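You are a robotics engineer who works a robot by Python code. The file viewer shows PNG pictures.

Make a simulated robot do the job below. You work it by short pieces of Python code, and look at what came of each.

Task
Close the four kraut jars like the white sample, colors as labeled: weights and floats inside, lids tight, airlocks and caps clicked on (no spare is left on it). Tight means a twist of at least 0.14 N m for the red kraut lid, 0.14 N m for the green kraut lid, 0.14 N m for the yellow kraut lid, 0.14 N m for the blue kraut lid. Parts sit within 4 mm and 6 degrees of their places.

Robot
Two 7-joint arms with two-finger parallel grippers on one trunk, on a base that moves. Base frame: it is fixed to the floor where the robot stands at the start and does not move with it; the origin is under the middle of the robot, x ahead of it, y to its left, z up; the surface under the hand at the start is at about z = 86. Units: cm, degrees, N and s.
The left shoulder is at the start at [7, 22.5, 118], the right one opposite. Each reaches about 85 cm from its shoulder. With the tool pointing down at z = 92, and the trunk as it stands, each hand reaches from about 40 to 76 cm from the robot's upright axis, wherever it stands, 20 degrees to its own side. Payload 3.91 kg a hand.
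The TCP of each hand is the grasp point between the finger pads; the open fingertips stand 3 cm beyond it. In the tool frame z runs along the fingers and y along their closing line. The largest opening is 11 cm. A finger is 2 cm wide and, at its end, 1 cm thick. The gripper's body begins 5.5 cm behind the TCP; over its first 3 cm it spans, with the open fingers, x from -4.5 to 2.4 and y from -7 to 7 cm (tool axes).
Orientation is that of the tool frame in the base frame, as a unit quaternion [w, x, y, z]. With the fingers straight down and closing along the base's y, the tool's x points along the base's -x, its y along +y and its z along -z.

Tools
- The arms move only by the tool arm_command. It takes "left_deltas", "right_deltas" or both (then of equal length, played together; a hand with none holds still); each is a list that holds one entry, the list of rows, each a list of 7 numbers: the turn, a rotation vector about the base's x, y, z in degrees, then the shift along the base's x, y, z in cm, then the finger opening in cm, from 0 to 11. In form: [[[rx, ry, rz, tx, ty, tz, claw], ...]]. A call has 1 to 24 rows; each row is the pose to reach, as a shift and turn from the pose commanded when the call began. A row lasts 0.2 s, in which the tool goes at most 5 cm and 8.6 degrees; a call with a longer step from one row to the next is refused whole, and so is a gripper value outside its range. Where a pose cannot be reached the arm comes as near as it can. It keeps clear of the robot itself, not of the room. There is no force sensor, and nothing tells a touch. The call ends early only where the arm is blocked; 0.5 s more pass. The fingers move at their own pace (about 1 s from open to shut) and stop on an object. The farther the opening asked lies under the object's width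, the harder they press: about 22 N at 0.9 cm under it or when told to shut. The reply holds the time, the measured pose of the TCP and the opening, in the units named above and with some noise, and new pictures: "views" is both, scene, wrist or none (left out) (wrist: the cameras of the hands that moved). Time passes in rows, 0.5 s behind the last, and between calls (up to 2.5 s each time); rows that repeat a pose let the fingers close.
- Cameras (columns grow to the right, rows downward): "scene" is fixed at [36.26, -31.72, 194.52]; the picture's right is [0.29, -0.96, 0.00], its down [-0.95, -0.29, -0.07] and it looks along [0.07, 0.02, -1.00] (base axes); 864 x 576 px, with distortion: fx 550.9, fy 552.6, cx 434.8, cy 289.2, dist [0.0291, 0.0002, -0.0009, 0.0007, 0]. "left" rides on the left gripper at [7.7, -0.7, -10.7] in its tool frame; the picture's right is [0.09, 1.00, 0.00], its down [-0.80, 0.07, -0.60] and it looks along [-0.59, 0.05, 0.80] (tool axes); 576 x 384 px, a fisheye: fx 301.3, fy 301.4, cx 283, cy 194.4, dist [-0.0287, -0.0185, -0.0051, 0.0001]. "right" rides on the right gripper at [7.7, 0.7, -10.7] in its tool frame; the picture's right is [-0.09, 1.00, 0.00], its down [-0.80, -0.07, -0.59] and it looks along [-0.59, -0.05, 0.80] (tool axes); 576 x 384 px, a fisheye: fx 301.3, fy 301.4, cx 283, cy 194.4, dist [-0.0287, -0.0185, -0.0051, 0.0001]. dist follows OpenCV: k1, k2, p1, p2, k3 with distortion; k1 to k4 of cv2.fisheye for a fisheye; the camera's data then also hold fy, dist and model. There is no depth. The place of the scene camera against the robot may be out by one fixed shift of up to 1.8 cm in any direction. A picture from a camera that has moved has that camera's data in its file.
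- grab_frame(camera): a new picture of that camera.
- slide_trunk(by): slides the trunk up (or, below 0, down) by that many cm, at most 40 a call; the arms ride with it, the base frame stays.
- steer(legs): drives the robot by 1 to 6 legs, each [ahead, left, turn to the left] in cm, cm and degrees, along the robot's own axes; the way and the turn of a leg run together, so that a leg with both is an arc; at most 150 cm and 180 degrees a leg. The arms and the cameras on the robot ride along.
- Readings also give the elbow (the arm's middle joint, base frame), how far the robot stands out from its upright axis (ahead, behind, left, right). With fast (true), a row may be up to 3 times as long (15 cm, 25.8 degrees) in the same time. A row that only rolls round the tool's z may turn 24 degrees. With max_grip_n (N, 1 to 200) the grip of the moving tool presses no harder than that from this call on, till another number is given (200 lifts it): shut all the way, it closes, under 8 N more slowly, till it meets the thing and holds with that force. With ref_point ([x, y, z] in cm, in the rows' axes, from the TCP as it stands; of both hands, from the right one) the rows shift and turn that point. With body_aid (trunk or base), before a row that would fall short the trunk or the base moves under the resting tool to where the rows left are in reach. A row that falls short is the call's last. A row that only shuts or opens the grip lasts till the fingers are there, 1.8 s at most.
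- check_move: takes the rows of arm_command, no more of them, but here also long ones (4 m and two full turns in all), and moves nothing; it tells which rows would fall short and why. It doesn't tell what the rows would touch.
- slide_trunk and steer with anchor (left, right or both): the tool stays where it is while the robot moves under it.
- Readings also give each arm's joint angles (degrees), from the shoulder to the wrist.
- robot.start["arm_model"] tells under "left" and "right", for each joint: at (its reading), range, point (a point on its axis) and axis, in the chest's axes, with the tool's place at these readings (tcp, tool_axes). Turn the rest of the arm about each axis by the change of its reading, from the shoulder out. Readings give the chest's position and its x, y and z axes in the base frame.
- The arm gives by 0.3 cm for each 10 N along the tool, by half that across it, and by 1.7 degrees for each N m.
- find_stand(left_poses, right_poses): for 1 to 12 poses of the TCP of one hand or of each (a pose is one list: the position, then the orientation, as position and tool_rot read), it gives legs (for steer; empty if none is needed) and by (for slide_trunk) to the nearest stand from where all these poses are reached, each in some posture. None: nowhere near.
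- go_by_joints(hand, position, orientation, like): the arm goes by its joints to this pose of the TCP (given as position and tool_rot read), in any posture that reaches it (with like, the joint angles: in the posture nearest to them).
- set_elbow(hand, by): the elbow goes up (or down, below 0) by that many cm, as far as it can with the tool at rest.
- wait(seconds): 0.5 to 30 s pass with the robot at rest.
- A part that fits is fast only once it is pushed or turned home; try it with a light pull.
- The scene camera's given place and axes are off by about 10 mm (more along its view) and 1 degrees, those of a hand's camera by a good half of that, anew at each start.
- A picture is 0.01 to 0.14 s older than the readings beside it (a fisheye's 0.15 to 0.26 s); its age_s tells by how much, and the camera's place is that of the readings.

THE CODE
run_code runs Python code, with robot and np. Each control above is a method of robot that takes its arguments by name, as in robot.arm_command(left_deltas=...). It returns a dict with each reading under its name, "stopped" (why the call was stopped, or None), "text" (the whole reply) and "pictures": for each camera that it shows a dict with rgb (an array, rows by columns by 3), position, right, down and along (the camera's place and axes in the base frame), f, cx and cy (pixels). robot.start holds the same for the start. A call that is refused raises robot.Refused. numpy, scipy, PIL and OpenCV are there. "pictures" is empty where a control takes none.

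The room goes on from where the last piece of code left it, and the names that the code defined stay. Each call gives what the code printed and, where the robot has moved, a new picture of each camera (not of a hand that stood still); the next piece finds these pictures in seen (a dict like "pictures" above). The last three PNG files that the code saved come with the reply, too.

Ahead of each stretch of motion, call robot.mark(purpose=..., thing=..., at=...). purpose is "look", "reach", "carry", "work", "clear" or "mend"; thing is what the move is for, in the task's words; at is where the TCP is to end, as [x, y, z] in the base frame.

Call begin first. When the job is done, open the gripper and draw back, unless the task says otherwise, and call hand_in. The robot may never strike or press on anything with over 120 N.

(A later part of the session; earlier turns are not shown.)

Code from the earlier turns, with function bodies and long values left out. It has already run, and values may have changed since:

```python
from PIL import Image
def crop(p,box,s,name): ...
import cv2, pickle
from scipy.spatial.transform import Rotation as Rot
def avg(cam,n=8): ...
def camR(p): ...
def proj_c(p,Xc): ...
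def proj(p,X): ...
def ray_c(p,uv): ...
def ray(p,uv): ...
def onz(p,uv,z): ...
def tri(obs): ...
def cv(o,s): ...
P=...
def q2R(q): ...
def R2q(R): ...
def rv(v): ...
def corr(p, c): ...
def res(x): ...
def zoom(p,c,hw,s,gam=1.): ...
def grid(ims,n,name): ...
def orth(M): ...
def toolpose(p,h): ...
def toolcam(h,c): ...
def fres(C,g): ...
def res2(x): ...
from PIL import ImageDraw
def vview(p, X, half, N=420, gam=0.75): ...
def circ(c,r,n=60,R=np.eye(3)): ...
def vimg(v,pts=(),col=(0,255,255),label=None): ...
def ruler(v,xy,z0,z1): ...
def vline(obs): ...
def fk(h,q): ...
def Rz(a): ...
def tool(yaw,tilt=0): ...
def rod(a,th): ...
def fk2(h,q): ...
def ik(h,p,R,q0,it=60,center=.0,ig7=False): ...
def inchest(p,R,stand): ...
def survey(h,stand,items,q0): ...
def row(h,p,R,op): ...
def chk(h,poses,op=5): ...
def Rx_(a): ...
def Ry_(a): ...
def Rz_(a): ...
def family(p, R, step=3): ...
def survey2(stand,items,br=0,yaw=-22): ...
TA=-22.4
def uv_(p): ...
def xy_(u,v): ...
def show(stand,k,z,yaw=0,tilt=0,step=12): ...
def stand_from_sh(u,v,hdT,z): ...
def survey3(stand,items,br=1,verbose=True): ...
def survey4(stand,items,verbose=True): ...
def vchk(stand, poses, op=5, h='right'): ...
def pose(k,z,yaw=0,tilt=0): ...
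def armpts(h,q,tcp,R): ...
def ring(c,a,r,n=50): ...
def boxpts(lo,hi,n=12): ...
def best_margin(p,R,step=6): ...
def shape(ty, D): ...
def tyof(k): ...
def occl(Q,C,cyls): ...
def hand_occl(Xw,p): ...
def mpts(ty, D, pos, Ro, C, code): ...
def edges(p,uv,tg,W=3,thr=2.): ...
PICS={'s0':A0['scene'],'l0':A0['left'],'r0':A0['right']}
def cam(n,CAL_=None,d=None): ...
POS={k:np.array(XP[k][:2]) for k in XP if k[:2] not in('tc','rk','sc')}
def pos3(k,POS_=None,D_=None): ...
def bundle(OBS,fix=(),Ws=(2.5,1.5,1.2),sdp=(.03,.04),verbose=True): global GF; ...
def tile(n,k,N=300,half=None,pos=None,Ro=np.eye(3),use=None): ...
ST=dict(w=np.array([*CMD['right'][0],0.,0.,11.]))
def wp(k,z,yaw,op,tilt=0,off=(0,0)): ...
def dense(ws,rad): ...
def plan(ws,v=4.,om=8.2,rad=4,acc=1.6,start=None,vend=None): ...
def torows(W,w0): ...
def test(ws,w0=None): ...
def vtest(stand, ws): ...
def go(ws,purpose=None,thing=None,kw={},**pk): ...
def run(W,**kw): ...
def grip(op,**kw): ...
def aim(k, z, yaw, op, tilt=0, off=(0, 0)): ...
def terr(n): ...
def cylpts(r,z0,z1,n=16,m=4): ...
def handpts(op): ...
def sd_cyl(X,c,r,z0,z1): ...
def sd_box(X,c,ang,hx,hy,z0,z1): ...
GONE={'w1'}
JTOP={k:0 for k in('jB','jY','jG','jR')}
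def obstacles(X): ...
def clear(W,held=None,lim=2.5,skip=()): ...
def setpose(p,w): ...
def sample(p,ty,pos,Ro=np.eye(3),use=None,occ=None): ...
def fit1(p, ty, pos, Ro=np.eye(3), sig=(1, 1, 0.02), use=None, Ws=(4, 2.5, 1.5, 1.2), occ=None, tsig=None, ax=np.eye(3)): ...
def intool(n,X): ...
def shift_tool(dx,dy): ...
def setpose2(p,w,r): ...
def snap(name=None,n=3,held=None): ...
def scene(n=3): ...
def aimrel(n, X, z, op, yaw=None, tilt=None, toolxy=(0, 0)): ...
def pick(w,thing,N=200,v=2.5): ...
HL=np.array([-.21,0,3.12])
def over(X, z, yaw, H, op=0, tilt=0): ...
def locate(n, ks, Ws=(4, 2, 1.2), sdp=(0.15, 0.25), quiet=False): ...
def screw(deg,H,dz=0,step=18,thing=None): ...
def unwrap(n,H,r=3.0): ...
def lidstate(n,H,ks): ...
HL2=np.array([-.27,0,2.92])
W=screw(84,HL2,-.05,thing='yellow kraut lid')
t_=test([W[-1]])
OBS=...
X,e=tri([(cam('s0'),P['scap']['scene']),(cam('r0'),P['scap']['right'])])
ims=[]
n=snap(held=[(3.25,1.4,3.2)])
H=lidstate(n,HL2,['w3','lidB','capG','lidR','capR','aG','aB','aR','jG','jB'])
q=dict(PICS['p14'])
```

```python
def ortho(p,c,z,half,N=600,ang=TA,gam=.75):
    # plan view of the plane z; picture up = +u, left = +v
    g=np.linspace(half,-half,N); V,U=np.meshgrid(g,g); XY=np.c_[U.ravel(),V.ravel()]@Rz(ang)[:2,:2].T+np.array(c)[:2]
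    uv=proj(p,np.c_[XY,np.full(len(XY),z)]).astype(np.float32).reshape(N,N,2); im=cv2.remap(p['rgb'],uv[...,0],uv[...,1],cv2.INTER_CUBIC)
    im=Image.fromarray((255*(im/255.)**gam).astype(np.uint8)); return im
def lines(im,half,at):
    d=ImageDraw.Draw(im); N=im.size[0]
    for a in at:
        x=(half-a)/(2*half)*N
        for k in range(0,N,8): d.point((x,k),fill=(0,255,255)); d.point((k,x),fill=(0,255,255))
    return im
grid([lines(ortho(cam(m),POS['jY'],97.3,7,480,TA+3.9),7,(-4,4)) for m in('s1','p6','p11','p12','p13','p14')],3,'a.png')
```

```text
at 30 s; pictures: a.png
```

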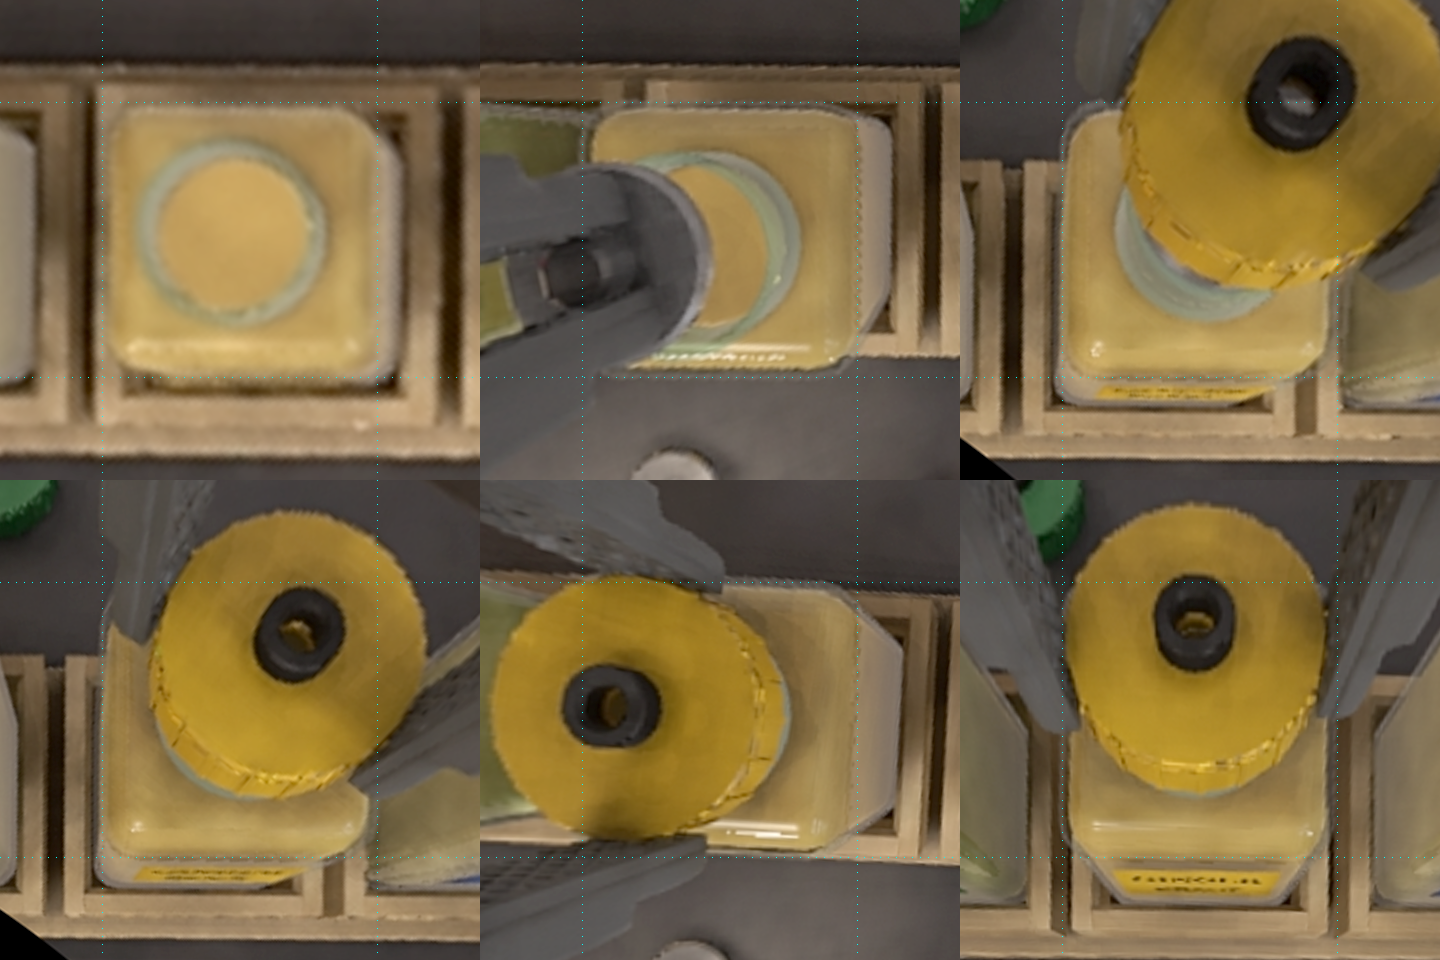

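```python
def rewind(deg,c,z,thing,op=6.9,N=10):
    w0=ST['w'].copy(); w0[5]=op; n=int(np.ceil(deg/23))+1; sp=np.ones(n); sp[0]=.6; sp[-1]=.4; f=np.cumsum(sp)/sp.sum()
    w1=np.array([c[0],c[1],z,w0[3]+deg,0,op]); W=[w0]+[w0+(w1-w0)*x for x in f]; w2=w1.copy(); w2[5]=0
    robot.mark(purpose='work',thing=thing,at=[round(float(x),1) for x in w1[:3]])
    return run(W+[w2],max_grip_n=N)
def screw(deg,H,dz=0,step=18,thing=None):
    w0=ST['w'].copy(); c=w0[:2]+(tool(w0[3])@H)[:2]; n=int(np.ceil(deg/step-.8))+2
    sp=np.ones(n); sp[0]=.5; sp[-2]=.55; sp[-1]=.12; f=np.cumsum(sp)/sp.sum()
    W=[over(c,w0[2]+dz*x,w0[3]-deg*x,H,w0[5]) for x in f]
    if thing: robot.mark(purpose='work',thing=thing,at=[round(float(x),1) for x in W[-1][:3]])
    return W
cY=POS['jY']-[.07,.02]
r=rewind(200,cY,102.6,'yellow kraut lid')
n1=snap(held=[(3.25,1.4,3.2)]); ks=['w4','f3','capB','w2','lidG','lidB','capG','f4','w3','jG','jB']; H=lidstate(n1,np.array([0,0,2.95]),ks)
r=run(screw(100,H,-.08,thing='yellow kraut lid'))
n2=snap(held=[(3.25,1.4,3.2)]); H2=lidstate(n2,H,ks)
grid([unwrap(n1,H),unwrap(n2,H2)],1,'a.png')
grid([lines(ortho(cam(m),POS['jY'],97.3,7,480,TA+3.9),7,(-4,4)) for m in(n1,n2)],2,'b.png')
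```

```text
t=34.5 rows 12 tcp [46.29, -23.69, 102.51] d [ 0.24  0.08 -0.09] op 5.88 q [-38.7, 139.5, 42.8, 109.7, -68.7, 31.2, -34.8] elb uv [ 37. -29.] 135.38 chest z 118.25 [210.0, -140.0] {}
p16 errs cam,tcp,rotcam,rottcp [ 0.35 -0.02  0.09  0.24  0.08 -0.09  0.1  -0.1   0.2   0.12 -0.11  0.13]
p16 seen pose - cmd [ 0.22  0.05 -0.08  0.02 -0.16  0.01] sd [0.02 0.02 0.01 0.06 0.04 0.03]
lid in tool [-0.19  0.    2.91] world [ 46.09 -23.73  99.6 ]
t=36.3 rows 7 tcp [46.07, -23.89, 102.32] d [ 0.22  0.08 -0.2 ] op 5.89 q [-41.3, 137.1, 46.2, 109.8, -71.8, 29.2, 64.3] elb uv [ 38. -30.] 134.44 chest z 118.24 [110.0, -240.0] {}
p17 errs cam,tcp,rotcam,rottcp [ 0.21  0.04 -0.    0.22  0.08 -0.2   0.21 -0.03 -0.07  0.15 -0.17 -0.08]
p17 seen pose - cmd [ 0.18 -0.03 -0.12  0.11 -0.04 -0.04] sd [0.08 0.06 0.02 0.11 0.11 0.05]
lid in tool [-0.19  0.    2.93] world [ 46.05 -23.81  99.47]
at 36 s; pictures: scene, right, a.png, b.png
```

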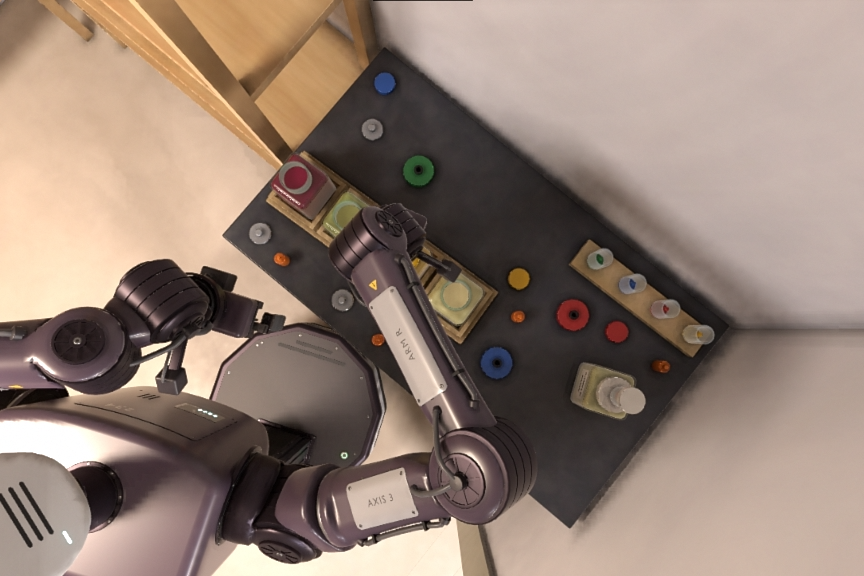

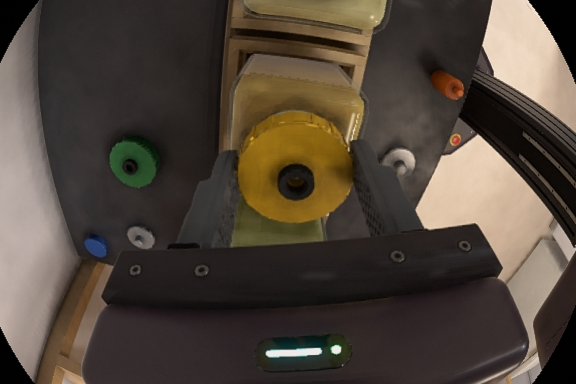

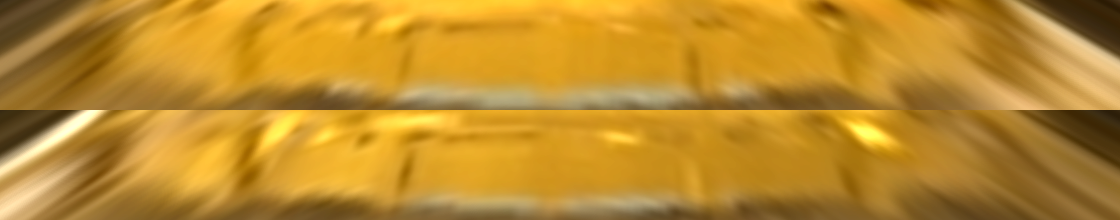

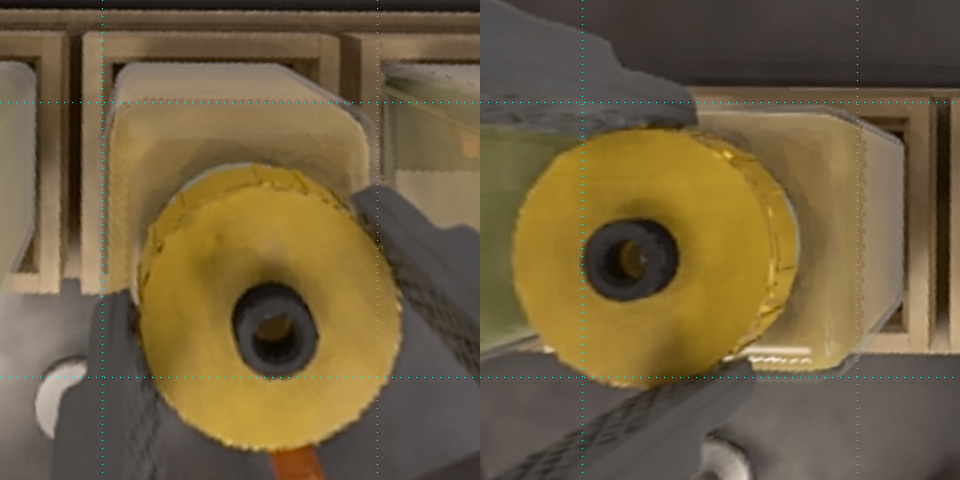

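```python
r=run(screw(95,H2,-.08,thing='yellow kraut lid'))
n3=snap(held=[(3.25,1.4,3.2)]); H3=lidstate(n3,H2,ks+['lidR','capR','aG','aB'])
grid([unwrap(n1,H),unwrap(n2,H2),unwrap(n3,H3)],1,'a.png')
grid([lines(ortho(cam(m),POS['jY'],97.3,7,600,TA+3.9),7,(-4,4)) for m in('p14',n3)],2,'b.png')
```

```text
t=38.1 rows 7 tcp [46.09, -23.65, 102.27] d [ 0.42  0.09 -0.17] op 5.89 q [-42.5, 136.4, 48.4, 110.1, -73.5, 28.2, 159.3] elb uv [ 38. -30.] 134.04 chest z 118.09 [10.0, -330.0] {}
p18 errs cam,tcp,rotcam,rottcp [ 0.24 -0.01 -0.03  0.42  0.09 -0.17 -0.05 -0.4   0.   -0.02 -0.23 -0.14]
p18 seen pose - cmd [ 0.17  0.03 -0.13 -0.09  0.04  0.63] sd [0.02 0.02 0.01 0.04 0.03 0.02]
lid in tool [-0.19 -0.    2.92] world [ 46.03 -23.76  99.39]
at 38 s; pictures: scene, right, a.png, b.png
```

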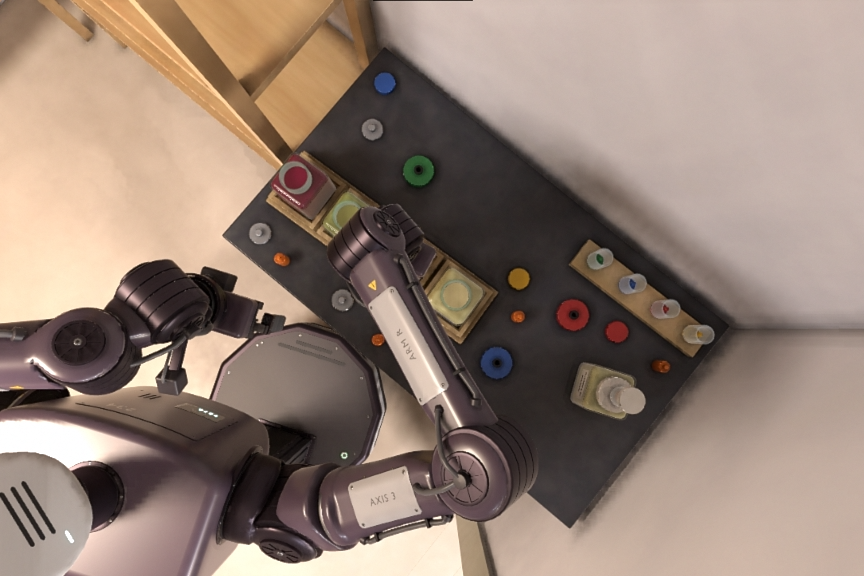

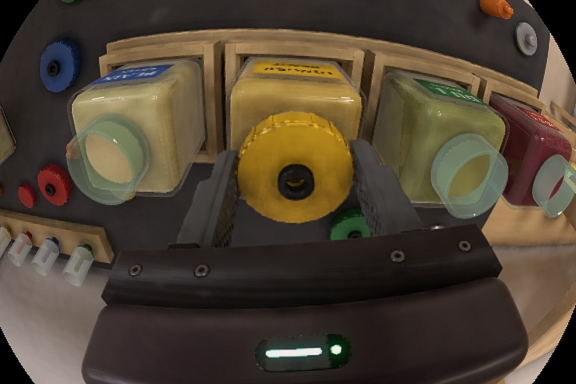

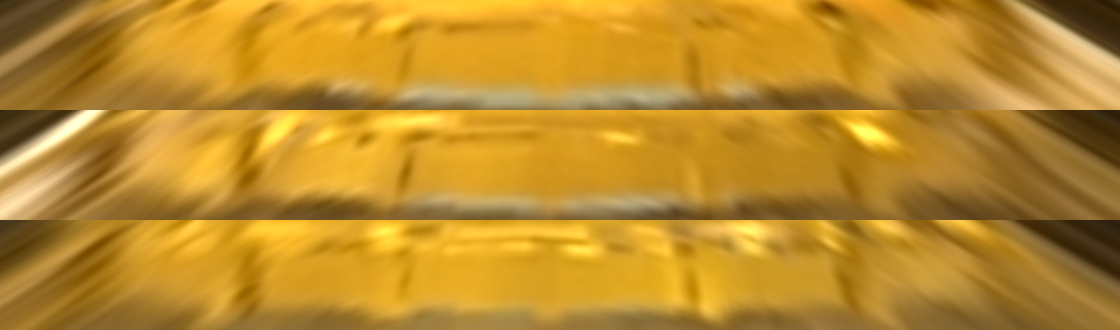

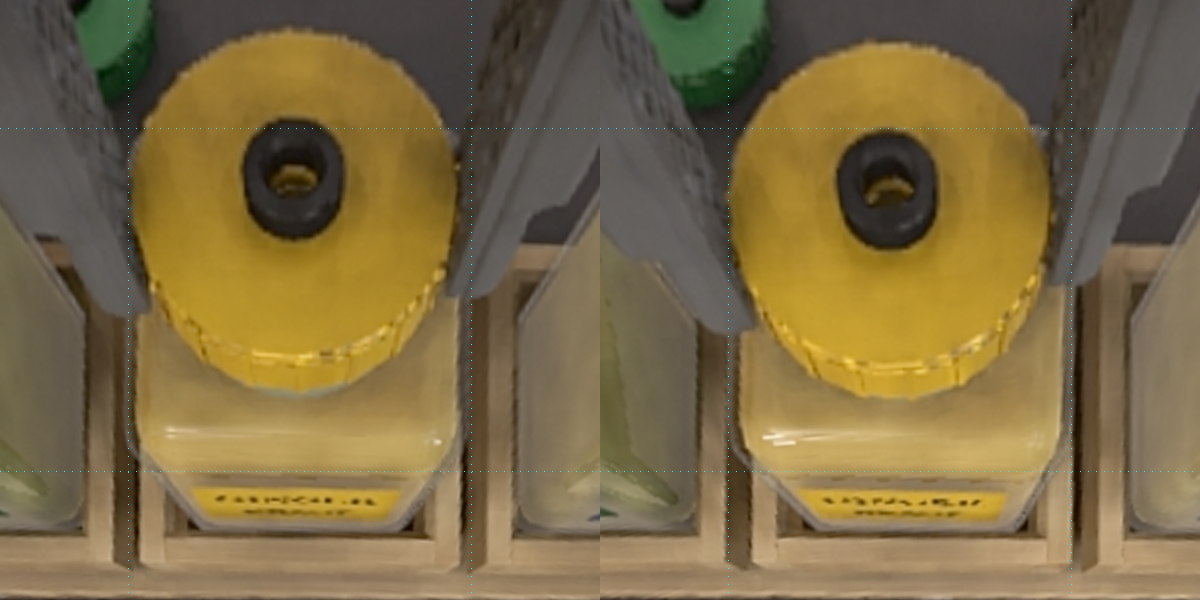

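```python
cY=np.array([46.03,-23.76])-[.17,.03]
r=rewind(105,cY,102.5,'yellow kraut lid')
n4=snap(held=[(3.25,1.4,3.2)]); H4=lidstate(n4,np.array([0,0,3]),ks)
r=run(screw(50,H4,-.02,step=12,thing='yellow kraut lid'))
n5=snap(held=[(3.25,1.4,3.2)]); H5=lidstate(n5,H4,ks)
grid([unwrap(n3,H3),unwrap(n4,H4),unwrap(n5,H5)],1,'a.png')
grid([lines(ortho(cam(m),POS['jY'],97.3,7,600,TA+3.9),7,(-4,4)) for m in(n4,n5)],2,'b.png')
```

```text
t=41.4 rows 8 tcp [46.11, -23.73, 102.39] d [ 0.25  0.06 -0.11] op 5.82 q [-37.2, 140.8, 40.5, 110.2, -66.6, 32.2, 56.3] elb uv [ 36. -29.] 136.08 chest z 118.13 [120.0, -230.0] {}
p19 errs cam,tcp,rotcam,rottcp [ 0.28  0.13  0.03  0.25  0.06 -0.11 -0.09  0.14 -0.14 -0.17  0.16 -0.03]
p19 seen pose - cmd [ 0.14  0.05 -0.07 -0.44 -0.04 -0.2 ] sd [0.05 0.04 0.02 0.07 0.07 0.04]
lid in tool [-0.04 -0.    3.07] world [ 46.   -23.72  99.36]
t=42.9 rows 6 tcp [45.94, -23.8, 102.4] d [ 0.11 -0.02 -0.08] op 5.89 q [-40.1, 138.3, 44.8, 109.8, -70.7, 30.1, 104.4] elb uv [ 37. -30.] 134.9 chest z 118.13 [70.0, -280.0] {}
p20 errs cam,tcp,rotcam,rottcp [ 0.15 -0.01 -0.04  0.11 -0.02 -0.08 -0.21 -0.01  0.34 -0.09  0.21  0.41]
p20 seen pose - cmd [ 0.08 -0.12 -0.02 -0.25  0.19  1.13] sd [0.06 0.04 0.05 0.12 0.11 0.1 ]
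lid in tool [-0.25 -0.    3.08] world [ 46.08 -23.74  99.37]
at 43 s; pictures: scene, right, a.png, b.png
```

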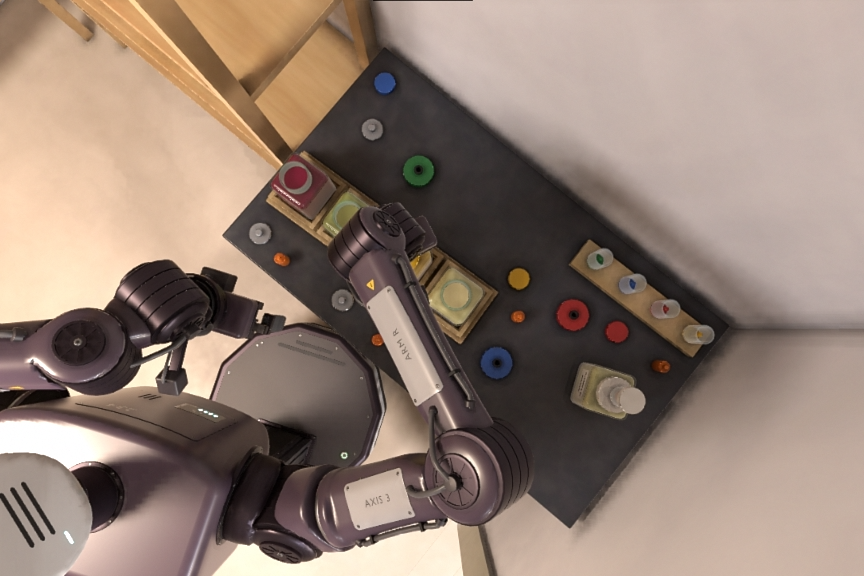

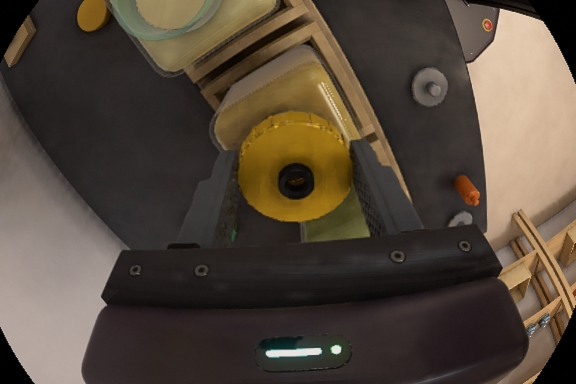

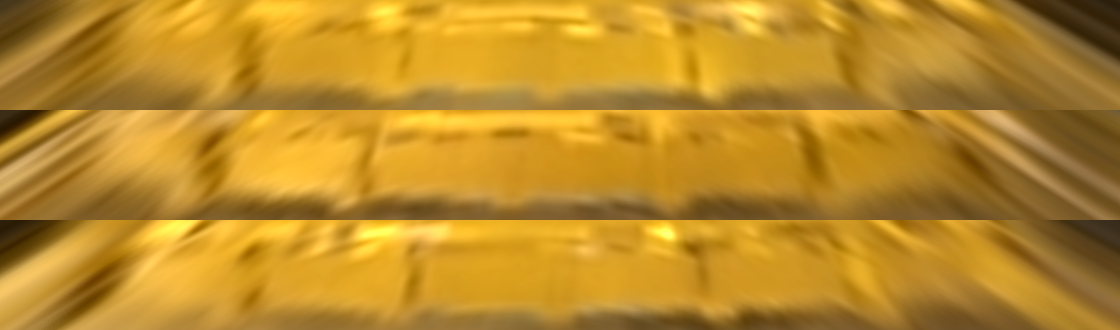

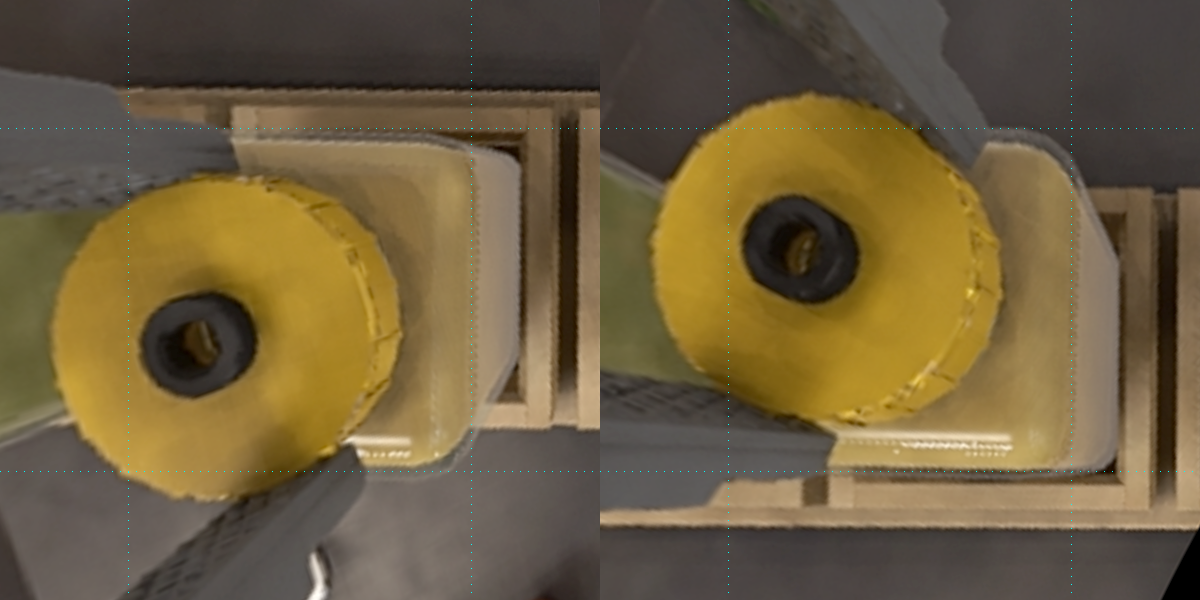

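```python
JTOP['jY']=1; NOW=(0,0,0,118.2); POS['jY']=np.array([46.08,-23.74])
for H,u,v,z in [(58,20,-12,118.2),(62,20,-12,118.2),(62,21,-10,118.2)]:
    S2=stand_from_sh(u,v,H,z); print(H,u,v,z,np.round(S2,1))
    hd=S2[2]; p0=Rz(hd)@[*ST['w'][:2],0]+[S2[0],S2[1],0]; print(' hand ends at',p0,'yaw',ST['w'][3]+hd)
    a=[np.array([*p0[:2],107,ST['w'][3]+hd,0,3]),wp('w3',97,70,3),wp('w3',89.7,70,3),wp('w3',107,70,3),wp('jR',107,100,3),wp('jR',102.4,100,3),wp('jR',107,100,3),wp('w4',106,110,3),wp('w4',89.6,110,3),wp('w4',107,110,0),wp('jG',107,150,0),wp('jG',102.4,150,0),wp('jG',107,150,0),wp('lidG',104,230,8),wp('lidG',89.2,230,8),wp('lidG',106,230,8),wp('jG',106.6,330,0),wp('jG',102.5,330,0),wp('jG',102.5,170,0),wp('jG',102.5,20,0)]
    print(vtest(S2,a))
    b=[a[0],wp('jG',107,100,3),wp('lidR',104,150,8),wp('lidR',89.2,150,8),wp('lidR',106,170,8),wp('jR',106.6,260,0),wp('jR',102.5,260,0),wp('jR',102.5,150,0),wp('jR',102.5,35,0)]
    print(vtest(S2,b))
```

```text
58 20 -12 118.2 [ -4.7  -4.5  35.6 118.2]
 hand ends at [46.38  2.85  0.  ] yaw 79.6
right hand would fall short: row 10 (row 10: joint 2, 5 at its end (1 is at the shoulder); short by 0.7 cm and 0.0 degrees; another posture of the arm reaches the last pose; with body_aid the robot looks for a place from which the rows are in reach)
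every row is in reach
62 20 -12 118.2 [ -5.7  -5.8  39.6 118.2]
 hand ends at [44.79  5.07  0.  ] yaw 83.6
every row is in reach
every row is in reach
62 21 -10 118.2 [ -4.   -4.4  39.6 118.2]
 hand ends at [46.48  6.53  0.  ] yaw 83.6
every row is in reach
every row is in reach
at 43 s; pictures: scene
```

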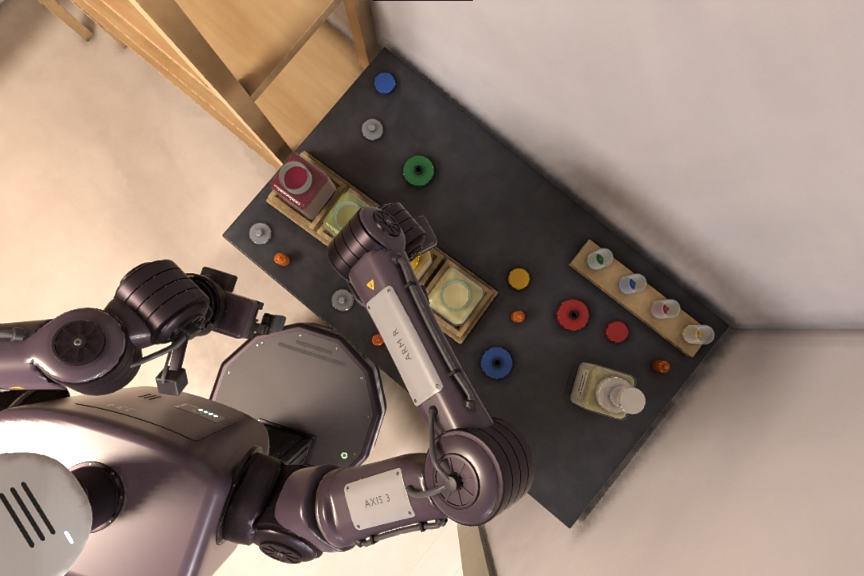

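```python
def release(op,dz,thing,**kw):
    w=ST['w'].copy(); w[5]=op; a=w.copy(); a[2]+=dz
    robot.mark(purpose='clear',thing=thing,at=[round(float(x),1) for x in a[:3]])
    return run([w]+list(plan([a],start=w)),**kw)
def resync(r):
    R=q2R(r['right_tool_rot']); old=ST['w']; x=R@[1,0,0]; y=R@[0,1,0]; yaw=np.degrees(np.arctan2(-y[0],y[1])); yaw+=360*np.round((old[3]+ST.get('dh',0)-yaw)/360)
    ST['w']=np.array([*r['right_position'],yaw,old[4],old[5]]); ST['r']=r; ST['op']=r['right_opening']; ST['dh']=0
def steer_to(S,purpose,thing,anchor=None):
    global NOW
    th=np.radians(S[2]-NOW[2]); d=Rz(-NOW[2]-np.degrees(th)/2)[:2,:2]@(np.array(S[:2])-NOW[:2])/np.sinc(th/2/np.pi)
    at=ST['w'][:3] if anchor else Rz(S[2]-NOW[2])@(ST['w'][:3]-[NOW[0],NOW[1],0])+[S[0],S[1],0]
    robot.mark(purpose=purpose,thing=thing,at=[round(float(x),1) for x in at])
    kw={'anchor':anchor} if anchor else {}
    r=robot.steer(legs=[[float(d[0]),float(d[1]),float(np.degrees(th))]],**kw); print(r['text'])
    ST['dh']=0 if anchor else np.degrees(th); resync(r); x,y,h=r['robot x, y, heading']; NOW=(r['chest position'][0],r['chest position'][1],h,r['chest position'][2]); print(ST['w'],NOW); return r
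r=release(7,4.5,'yellow kraut lid')
S2=stand_from_sh(20.3,-11.5,62,118.2); print(S2)
r=steer_to(S2,'reach','weight for the red kraut jar')
n=snap(); locate(n,['w3','f4','w2','jR','jG','f3','lidG','w4'],sdp=(.4,.4))
grid([tile(n,k,400) for k in('w3','f4','jR','jG','w2','f3')],3,'a.png')
```

```text
t=45.3 rows 5 tcp [45.93, -23.84, 106.94] d [ 0.1  -0.06 -0.04] op 6.94 q [-35.9, 139.3, 46.8, 107.6, -75.8, 35.4, 102.1] elb uv [ 36. -30.] 136.65 chest z 118.24 [70.0, -280.0] {}
(np.float64(-5.206201806161252), np.float64(-5.47857817288995), 39.6, 118.2)
clock: 47.5
left_position: [21.98, 8.83, 119.71]
left_tool_rot: [-0.001, -0.333, 0.943, 0.001]
left_opening: 11.02
left_joint angles: [167.4, 5.6, -112.4, 106.8, -41.0, 68.7, -152.0]
left_elbow: [-9.1, 21.92, 147.16]
right_position: [45.49, 4.71, 106.72]
right_tool_rot: [0.0, -0.662, 0.75, -0.001]
right_opening: 6.94
right_joint angles: [-35.8, 139.1, 46.7, 107.6, -75.8, 35.3, 102.0]
right_elbow: [37.52, -23.71, 136.38]
trunk travel left (down, up): [-67.5, 26.5]
robot x, y, heading: [-5.24, -5.51, 38.9]
stands out: [51.6, 26.5, 30.4, 49.1]
chest position: [-5.17, -5.49, 118.25]
chest axes: [[0.7779, 0.6284, -0.0016], [-0.6284, 0.7779, 0.0008], [0.0018, 0.0004, 1.0]]
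[ 45.49   4.71 106.72  82.87   0.     7.  ] (-5.17, -5.49, 38.9, 118.25)
p21 errs cam,tcp,rotcam,rottcp [-0.05 -0.    0.34  0.    0.    0.   -0.12  0.08 -0.14 -0.09 -0.08 -0.  ]
p21 seen pose - cmd [-0.1  -0.11  0.22 -0.03  0.11 -0.16] sd [0.02 0.03 0.03 0.07 0.05 0.04]
at 48 s; pictures: scene, right, left, a.png
```

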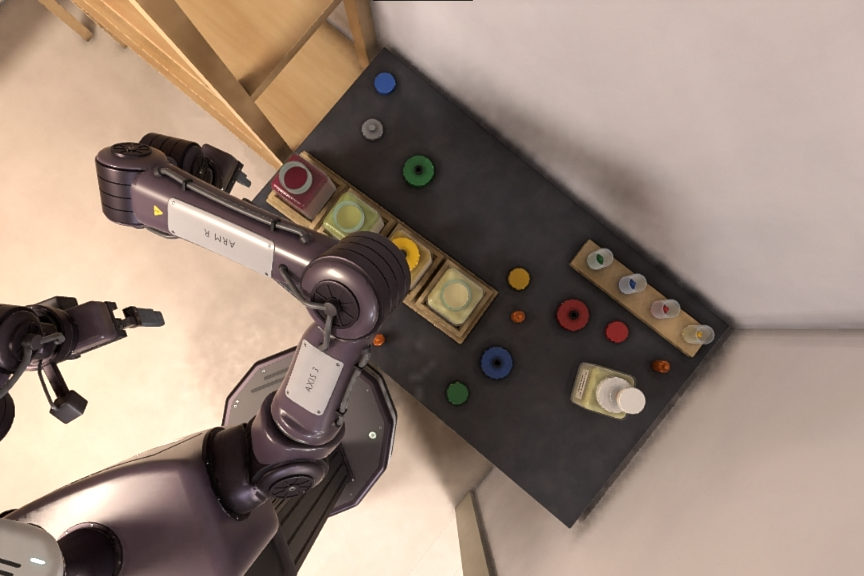

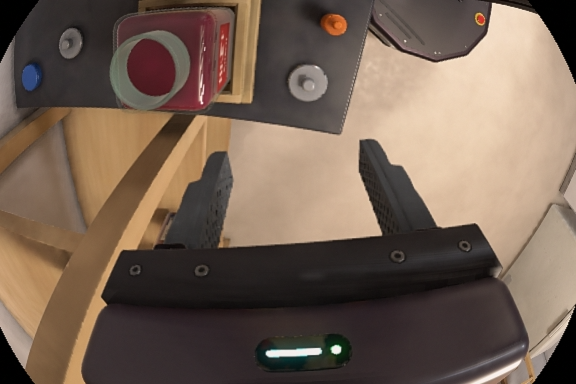

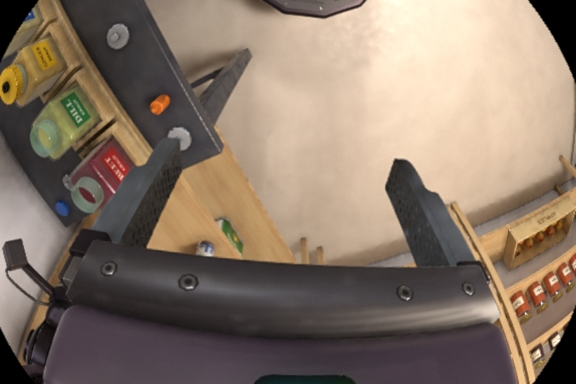

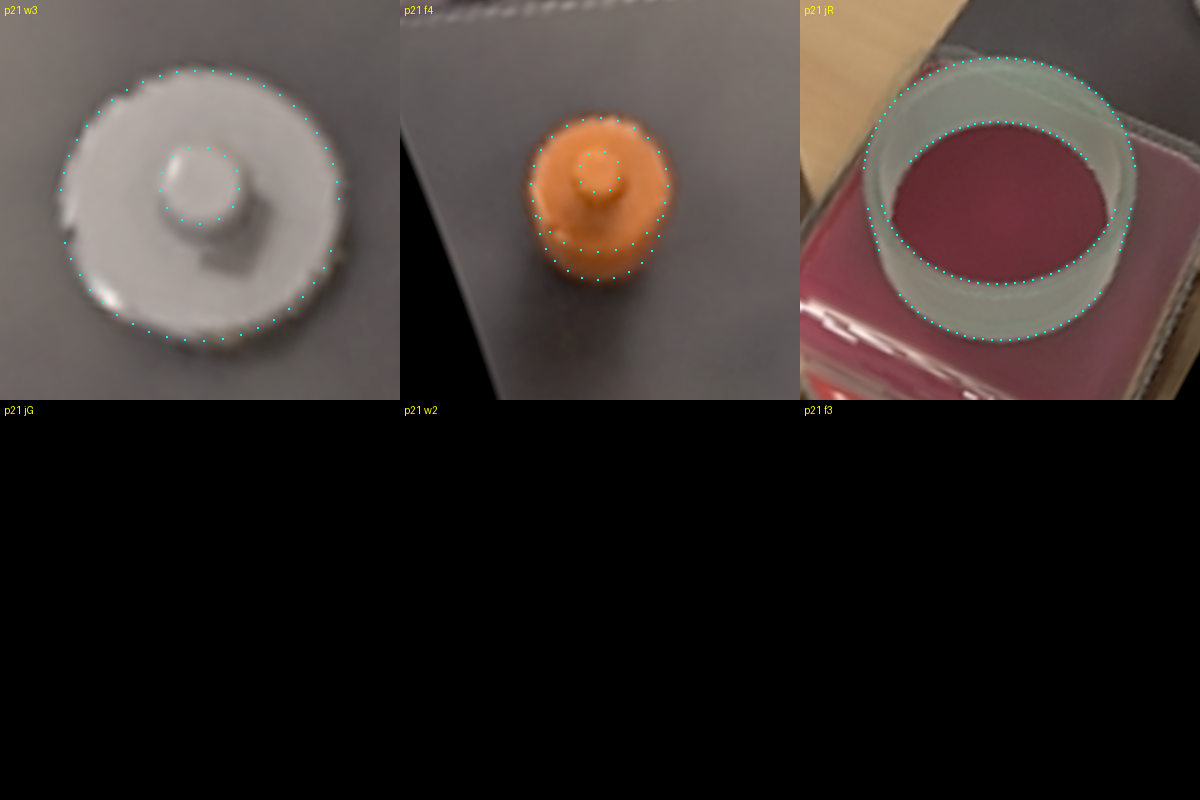

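```python
def rebase(n,k=.8):
    # shift the command origin so that it agrees with what picture n shows
    t,R=cam(n)['tool']; w=PICS[n]['w']; d=k*(t-w[:3]); ST['w'][:3]+=d; PICS[n]['w'][:3]+=d; return d
print(rebase(n))
OBS+=[('p21',k) for k in('w3','f4','jR','w4','capB')]
f=fit1(n,'w',pos3('w3')); print(f['pos'],POS['w3'])
w=wp('w3',89.85,82.87,2.6); w[:2]=f['pos'][:2]; a=w.copy(); a[2]=97; a[5]=3.0
W=plan([a,w],v=3.5,acc=1.2); clear(W); t_=test([a,w]); print(t_)
if t_.startswith('every'):
    w2=w.copy(); w2[5]=0
    robot.mark(purpose='reach',thing='weight for the red kraut jar',at=[round(float(x),1) for x in w[:3]])
    r=run(list(W)+[w2],max_grip_n=20)
    n=snap(); p=cam(n); t,R=p['tool']; f=fit1(p,'w',t+R@[0,0,3.8],use=(1,),occ=(),sig=(.5,.5,.02)); print('weight in tool',intool(n,f['pos']))
    locate(n,['f4','w2','f3','lidG','w4'])
    vimg(vview(p,t+R@[0,0,3],3.5,700),[f['X']]).save('a.png')
```

```text
[-0.08 -0.09  0.18]
[43.41  5.33 86.  ] [43.39  5.32]
rows 8 clearances {'finger-jR': (2.3, 3.0), 'body-jR': (2.4, 8.0), 'finger-w3': (-0.8, 8.0), 'finger-table': (0.8, 8.0)}
every row is in reach
t=50.3 rows 9 tcp [43.38, 5.48, 89.64] d [-0.03  0.15 -0.21] op 1.26 q [-56.7, 139.6, 42.4, 112.2, -58.6, 14.2, 111.4] elb uv [47. -3.] 129.78 chest z 118.28 [60.0, -280.0] {}
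p22 errs cam,tcp,rotcam,rottcp [-0.07 -0.12  0.05 -0.03  0.15 -0.21 -0.22  0.12 -0.1  -0.15  0.17 -0.25]
weight in tool [-0.14 -0.01  3.79]
p22 seen pose - cmd [-0.14 -0.12 -0.05 -0.2   0.22 -0.12] sd [0.04 0.04 0.05 0.18 0.2  0.23]
at 50 s; pictures: scene, right, a.png
```

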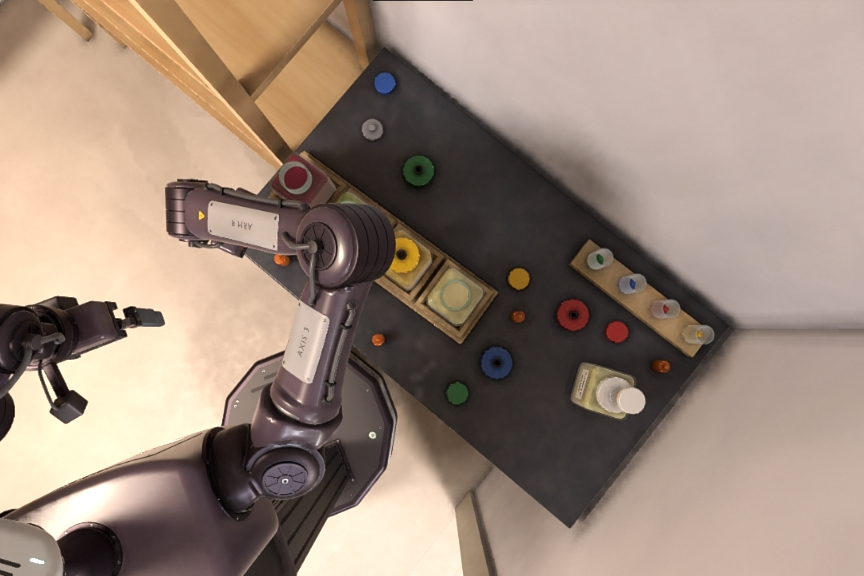

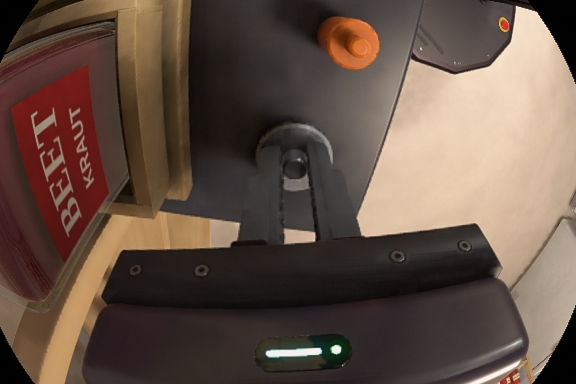

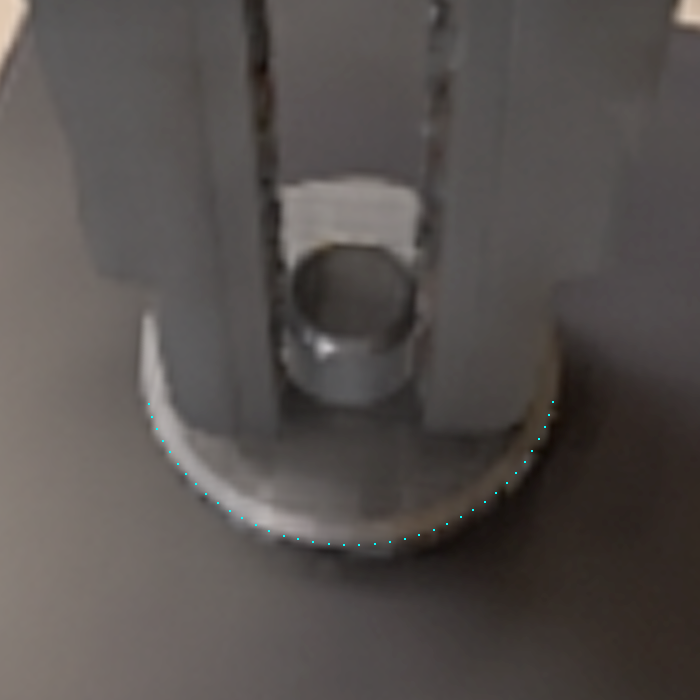

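```python
GONE.add('w3'); HW=intool(n,f['pos'])
def carry_weight(ws,j,thing,HW,rad):
    W=plan(ws,rad=rad); clear(W,cylpts(2.15,2.2,3.8)); t_=test(ws); print(t_)
    if not t_.startswith('every'): return
    r=go(ws,'carry',thing,rad=rad)
    n=snap(held=[(2.3,2.9,3.9)]); p=cam(n); t,R=p['tool']
    f=fit1(p,'w',t+R@HW,use=(1,),occ=(),sig=(.5,.5,.02)); fj=fit1(p,'j',pos3(j),sig=(1,1,.08))
    a,b=intool(n,f['pos']),intool(n,fj['pos']); print('weight',a,'jar',b,fj['n'],fj['med'],'offset',b-a)
    vimg(vview(p,t+R@[0,0,5],4,800),[f['X'],fj['X']]).save('a.png'); return n,b-a
ws=[wp('w3',107,83,0),over(POS['jR'],107,88,HW)]
n,off=carry_weight(ws,'jR','weight for the red kraut jar',HW,5)
```

```text
rows 10 clearances {'finger-table': (0.8, 0.0), 'body-jR': (2.4, 1.7), 'held-table': (0.0, 0.0)}
every row is in reach
t=52.8 rows 10 tcp [53.44, -2.25, 106.88] d [-0.01  0.07 -0.12] op 1.26 q [-28.1, 137.3, 28.0, 99.0, -72.7, 38.4, 79.6] elb uv [ 43. -11.] 137.43 chest z 118.25 [90.0, -250.0] {}
p23 errs cam,tcp,rotcam,rottcp [ 0.01 -0.04 -0.01 -0.01  0.07 -0.12 -0.2   0.19 -0.42 -0.32  0.17 -0.43]
weight [-0.4  -0.    3.81] jar [-0.44 -0.1   6.43] 76 0.1629629588826062 offset [-0.04 -0.09  2.62]
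at 53 s; pictures: scene, right, a.png
```

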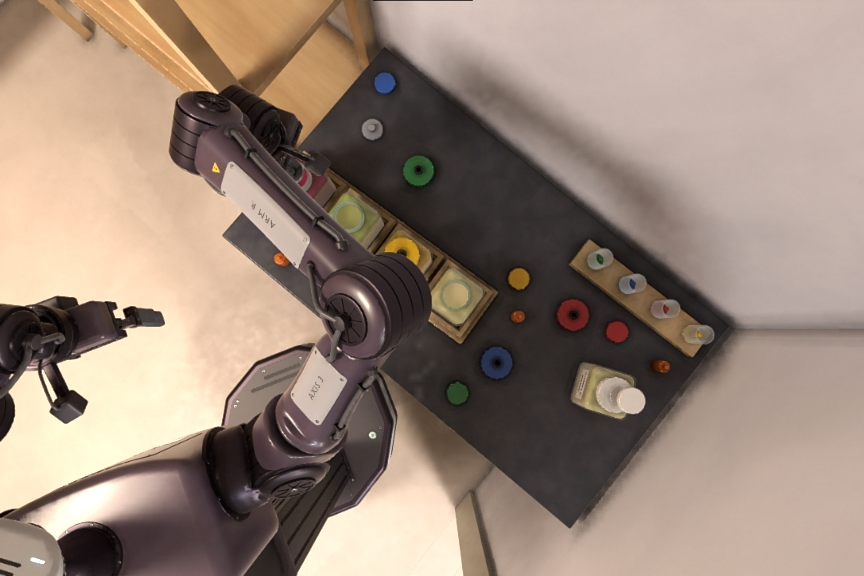

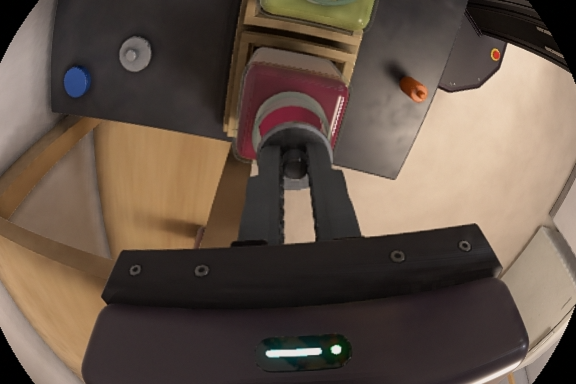

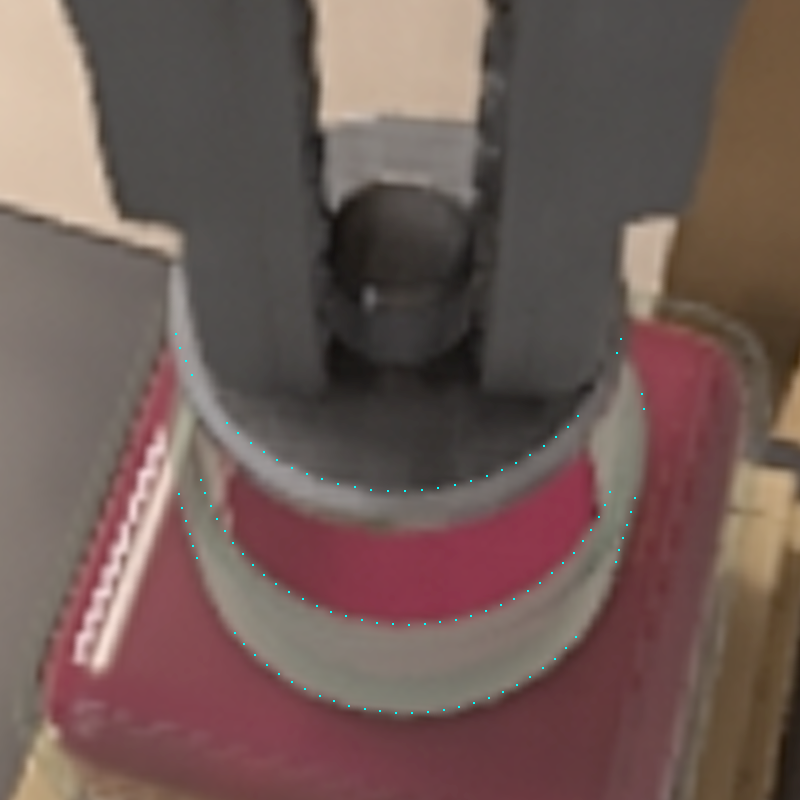

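```python
_shape=shape
def shape(ty,D):
    if ty=='wo': return [(2.1,.15,'near'),(2.1,.68,'far')],[],[]
    return _shape(ty,D)
ims=[]
for m in('p6','p23','p22'):
    p=cam(m); t,R=p['tool']; f=fit1(p,'wo',t+R@[-.05,0,3.8],occ=(),sig=(.3,.3,.15),Ws=(2,1.5,1.2)); print(m,intool(m,f['pos']),f['n'],f['med'])
    ims.append(vimg(vview(p,t+R@[0,0,3.5],3,500),[f['X']]))
locate('p23',['w4','capB','f4']); fj=fit1('p23','j',pos3('jR'),sig=(1,1,.05)); print(intool('p23',fj['pos']),fj['pos'],POS['jR'])
grid(ims,3,'a.png')
```

```text
p6 [-0.05 -0.01  3.94] 47 0.1598606119092531
p23 [-0.24  0.01  4.1 ] 47 0.3906445093130697
p22 [-0.21 -0.04  4.01] 47 0.27348437121148134
p23 seen pose - cmd [ 0.02 -0.1  -0.03 -0.3   0.29 -0.45] sd [0.08 0.09 0.05 0.18 0.11 0.06]
[-0.45 -0.09  6.45] [ 53.55  -2.01 100.51] [53.57 -2.03]
at 53 s; pictures: a.png
```

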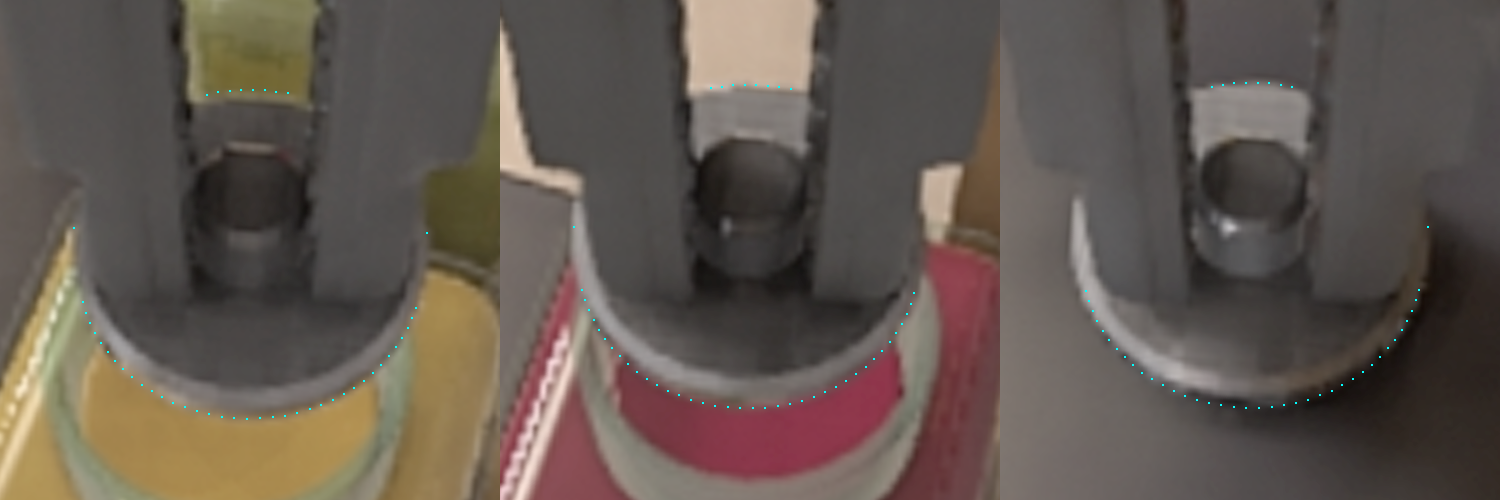

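```python
def shape(ty,D):
    if ty=='wo': return [(2.05,.15,'near'),(2.05,.68,'far')],[],[]
    return _shape(ty,D)
def lower(off,z,thing,zmid=105.,v=1.5):
    w=ST['w'].copy(); w[:2]+=shift_tool(off[0],off[1]); a=w.copy(); a[2]=zmid; b=w.copy(); b[2]=z
    W=plan([a,b],v=v,acc=.7,rad=.6)
    robot.mark(purpose='carry',thing=thing,at=[round(float(x),1) for x in b[:3]])
    return run(W)
r=lower((-.32,-.09),102.45,'weight for the red kraut jar',105.4)
n=snap(); p=cam(n); t,R=p['tool']; fj=fit1(p,'j',pos3('jR'),sig=(1,1,.05),use=(1,2,10),occ=()); print(intool(n,fj['pos'])); locate(n,['w4','capB','f4'])
vimg(vview(p,t+R@[0,0,3],4,700),[fj['X']]).save('a.png')
```

```text
t=54.4 rows 6 tcp [53.52, -1.9, 102.33] d [-0.03  0.11 -0.12] op 1.26 q [-33.0, 135.4, 27.8, 101.0, -67.7, 32.9, 82.9] elb uv [ 44. -10.] 135.74 chest z 118.25 [90.0, -260.0] {}
p24 errs cam,tcp,rotcam,rottcp [ 0.1   0.02  0.04 -0.03  0.11 -0.12 -0.12 -0.14 -0.4  -0.16  0.   -0.43]
[-0.06  0.06  1.89]
p24 seen pose - cmd [ 0.05 -0.07 -0.05 -0.21 -0.09 -0.48] sd [0.07 0.08 0.04 0.18 0.1  0.05]
at 54 s; pictures: scene, right, a.png
```

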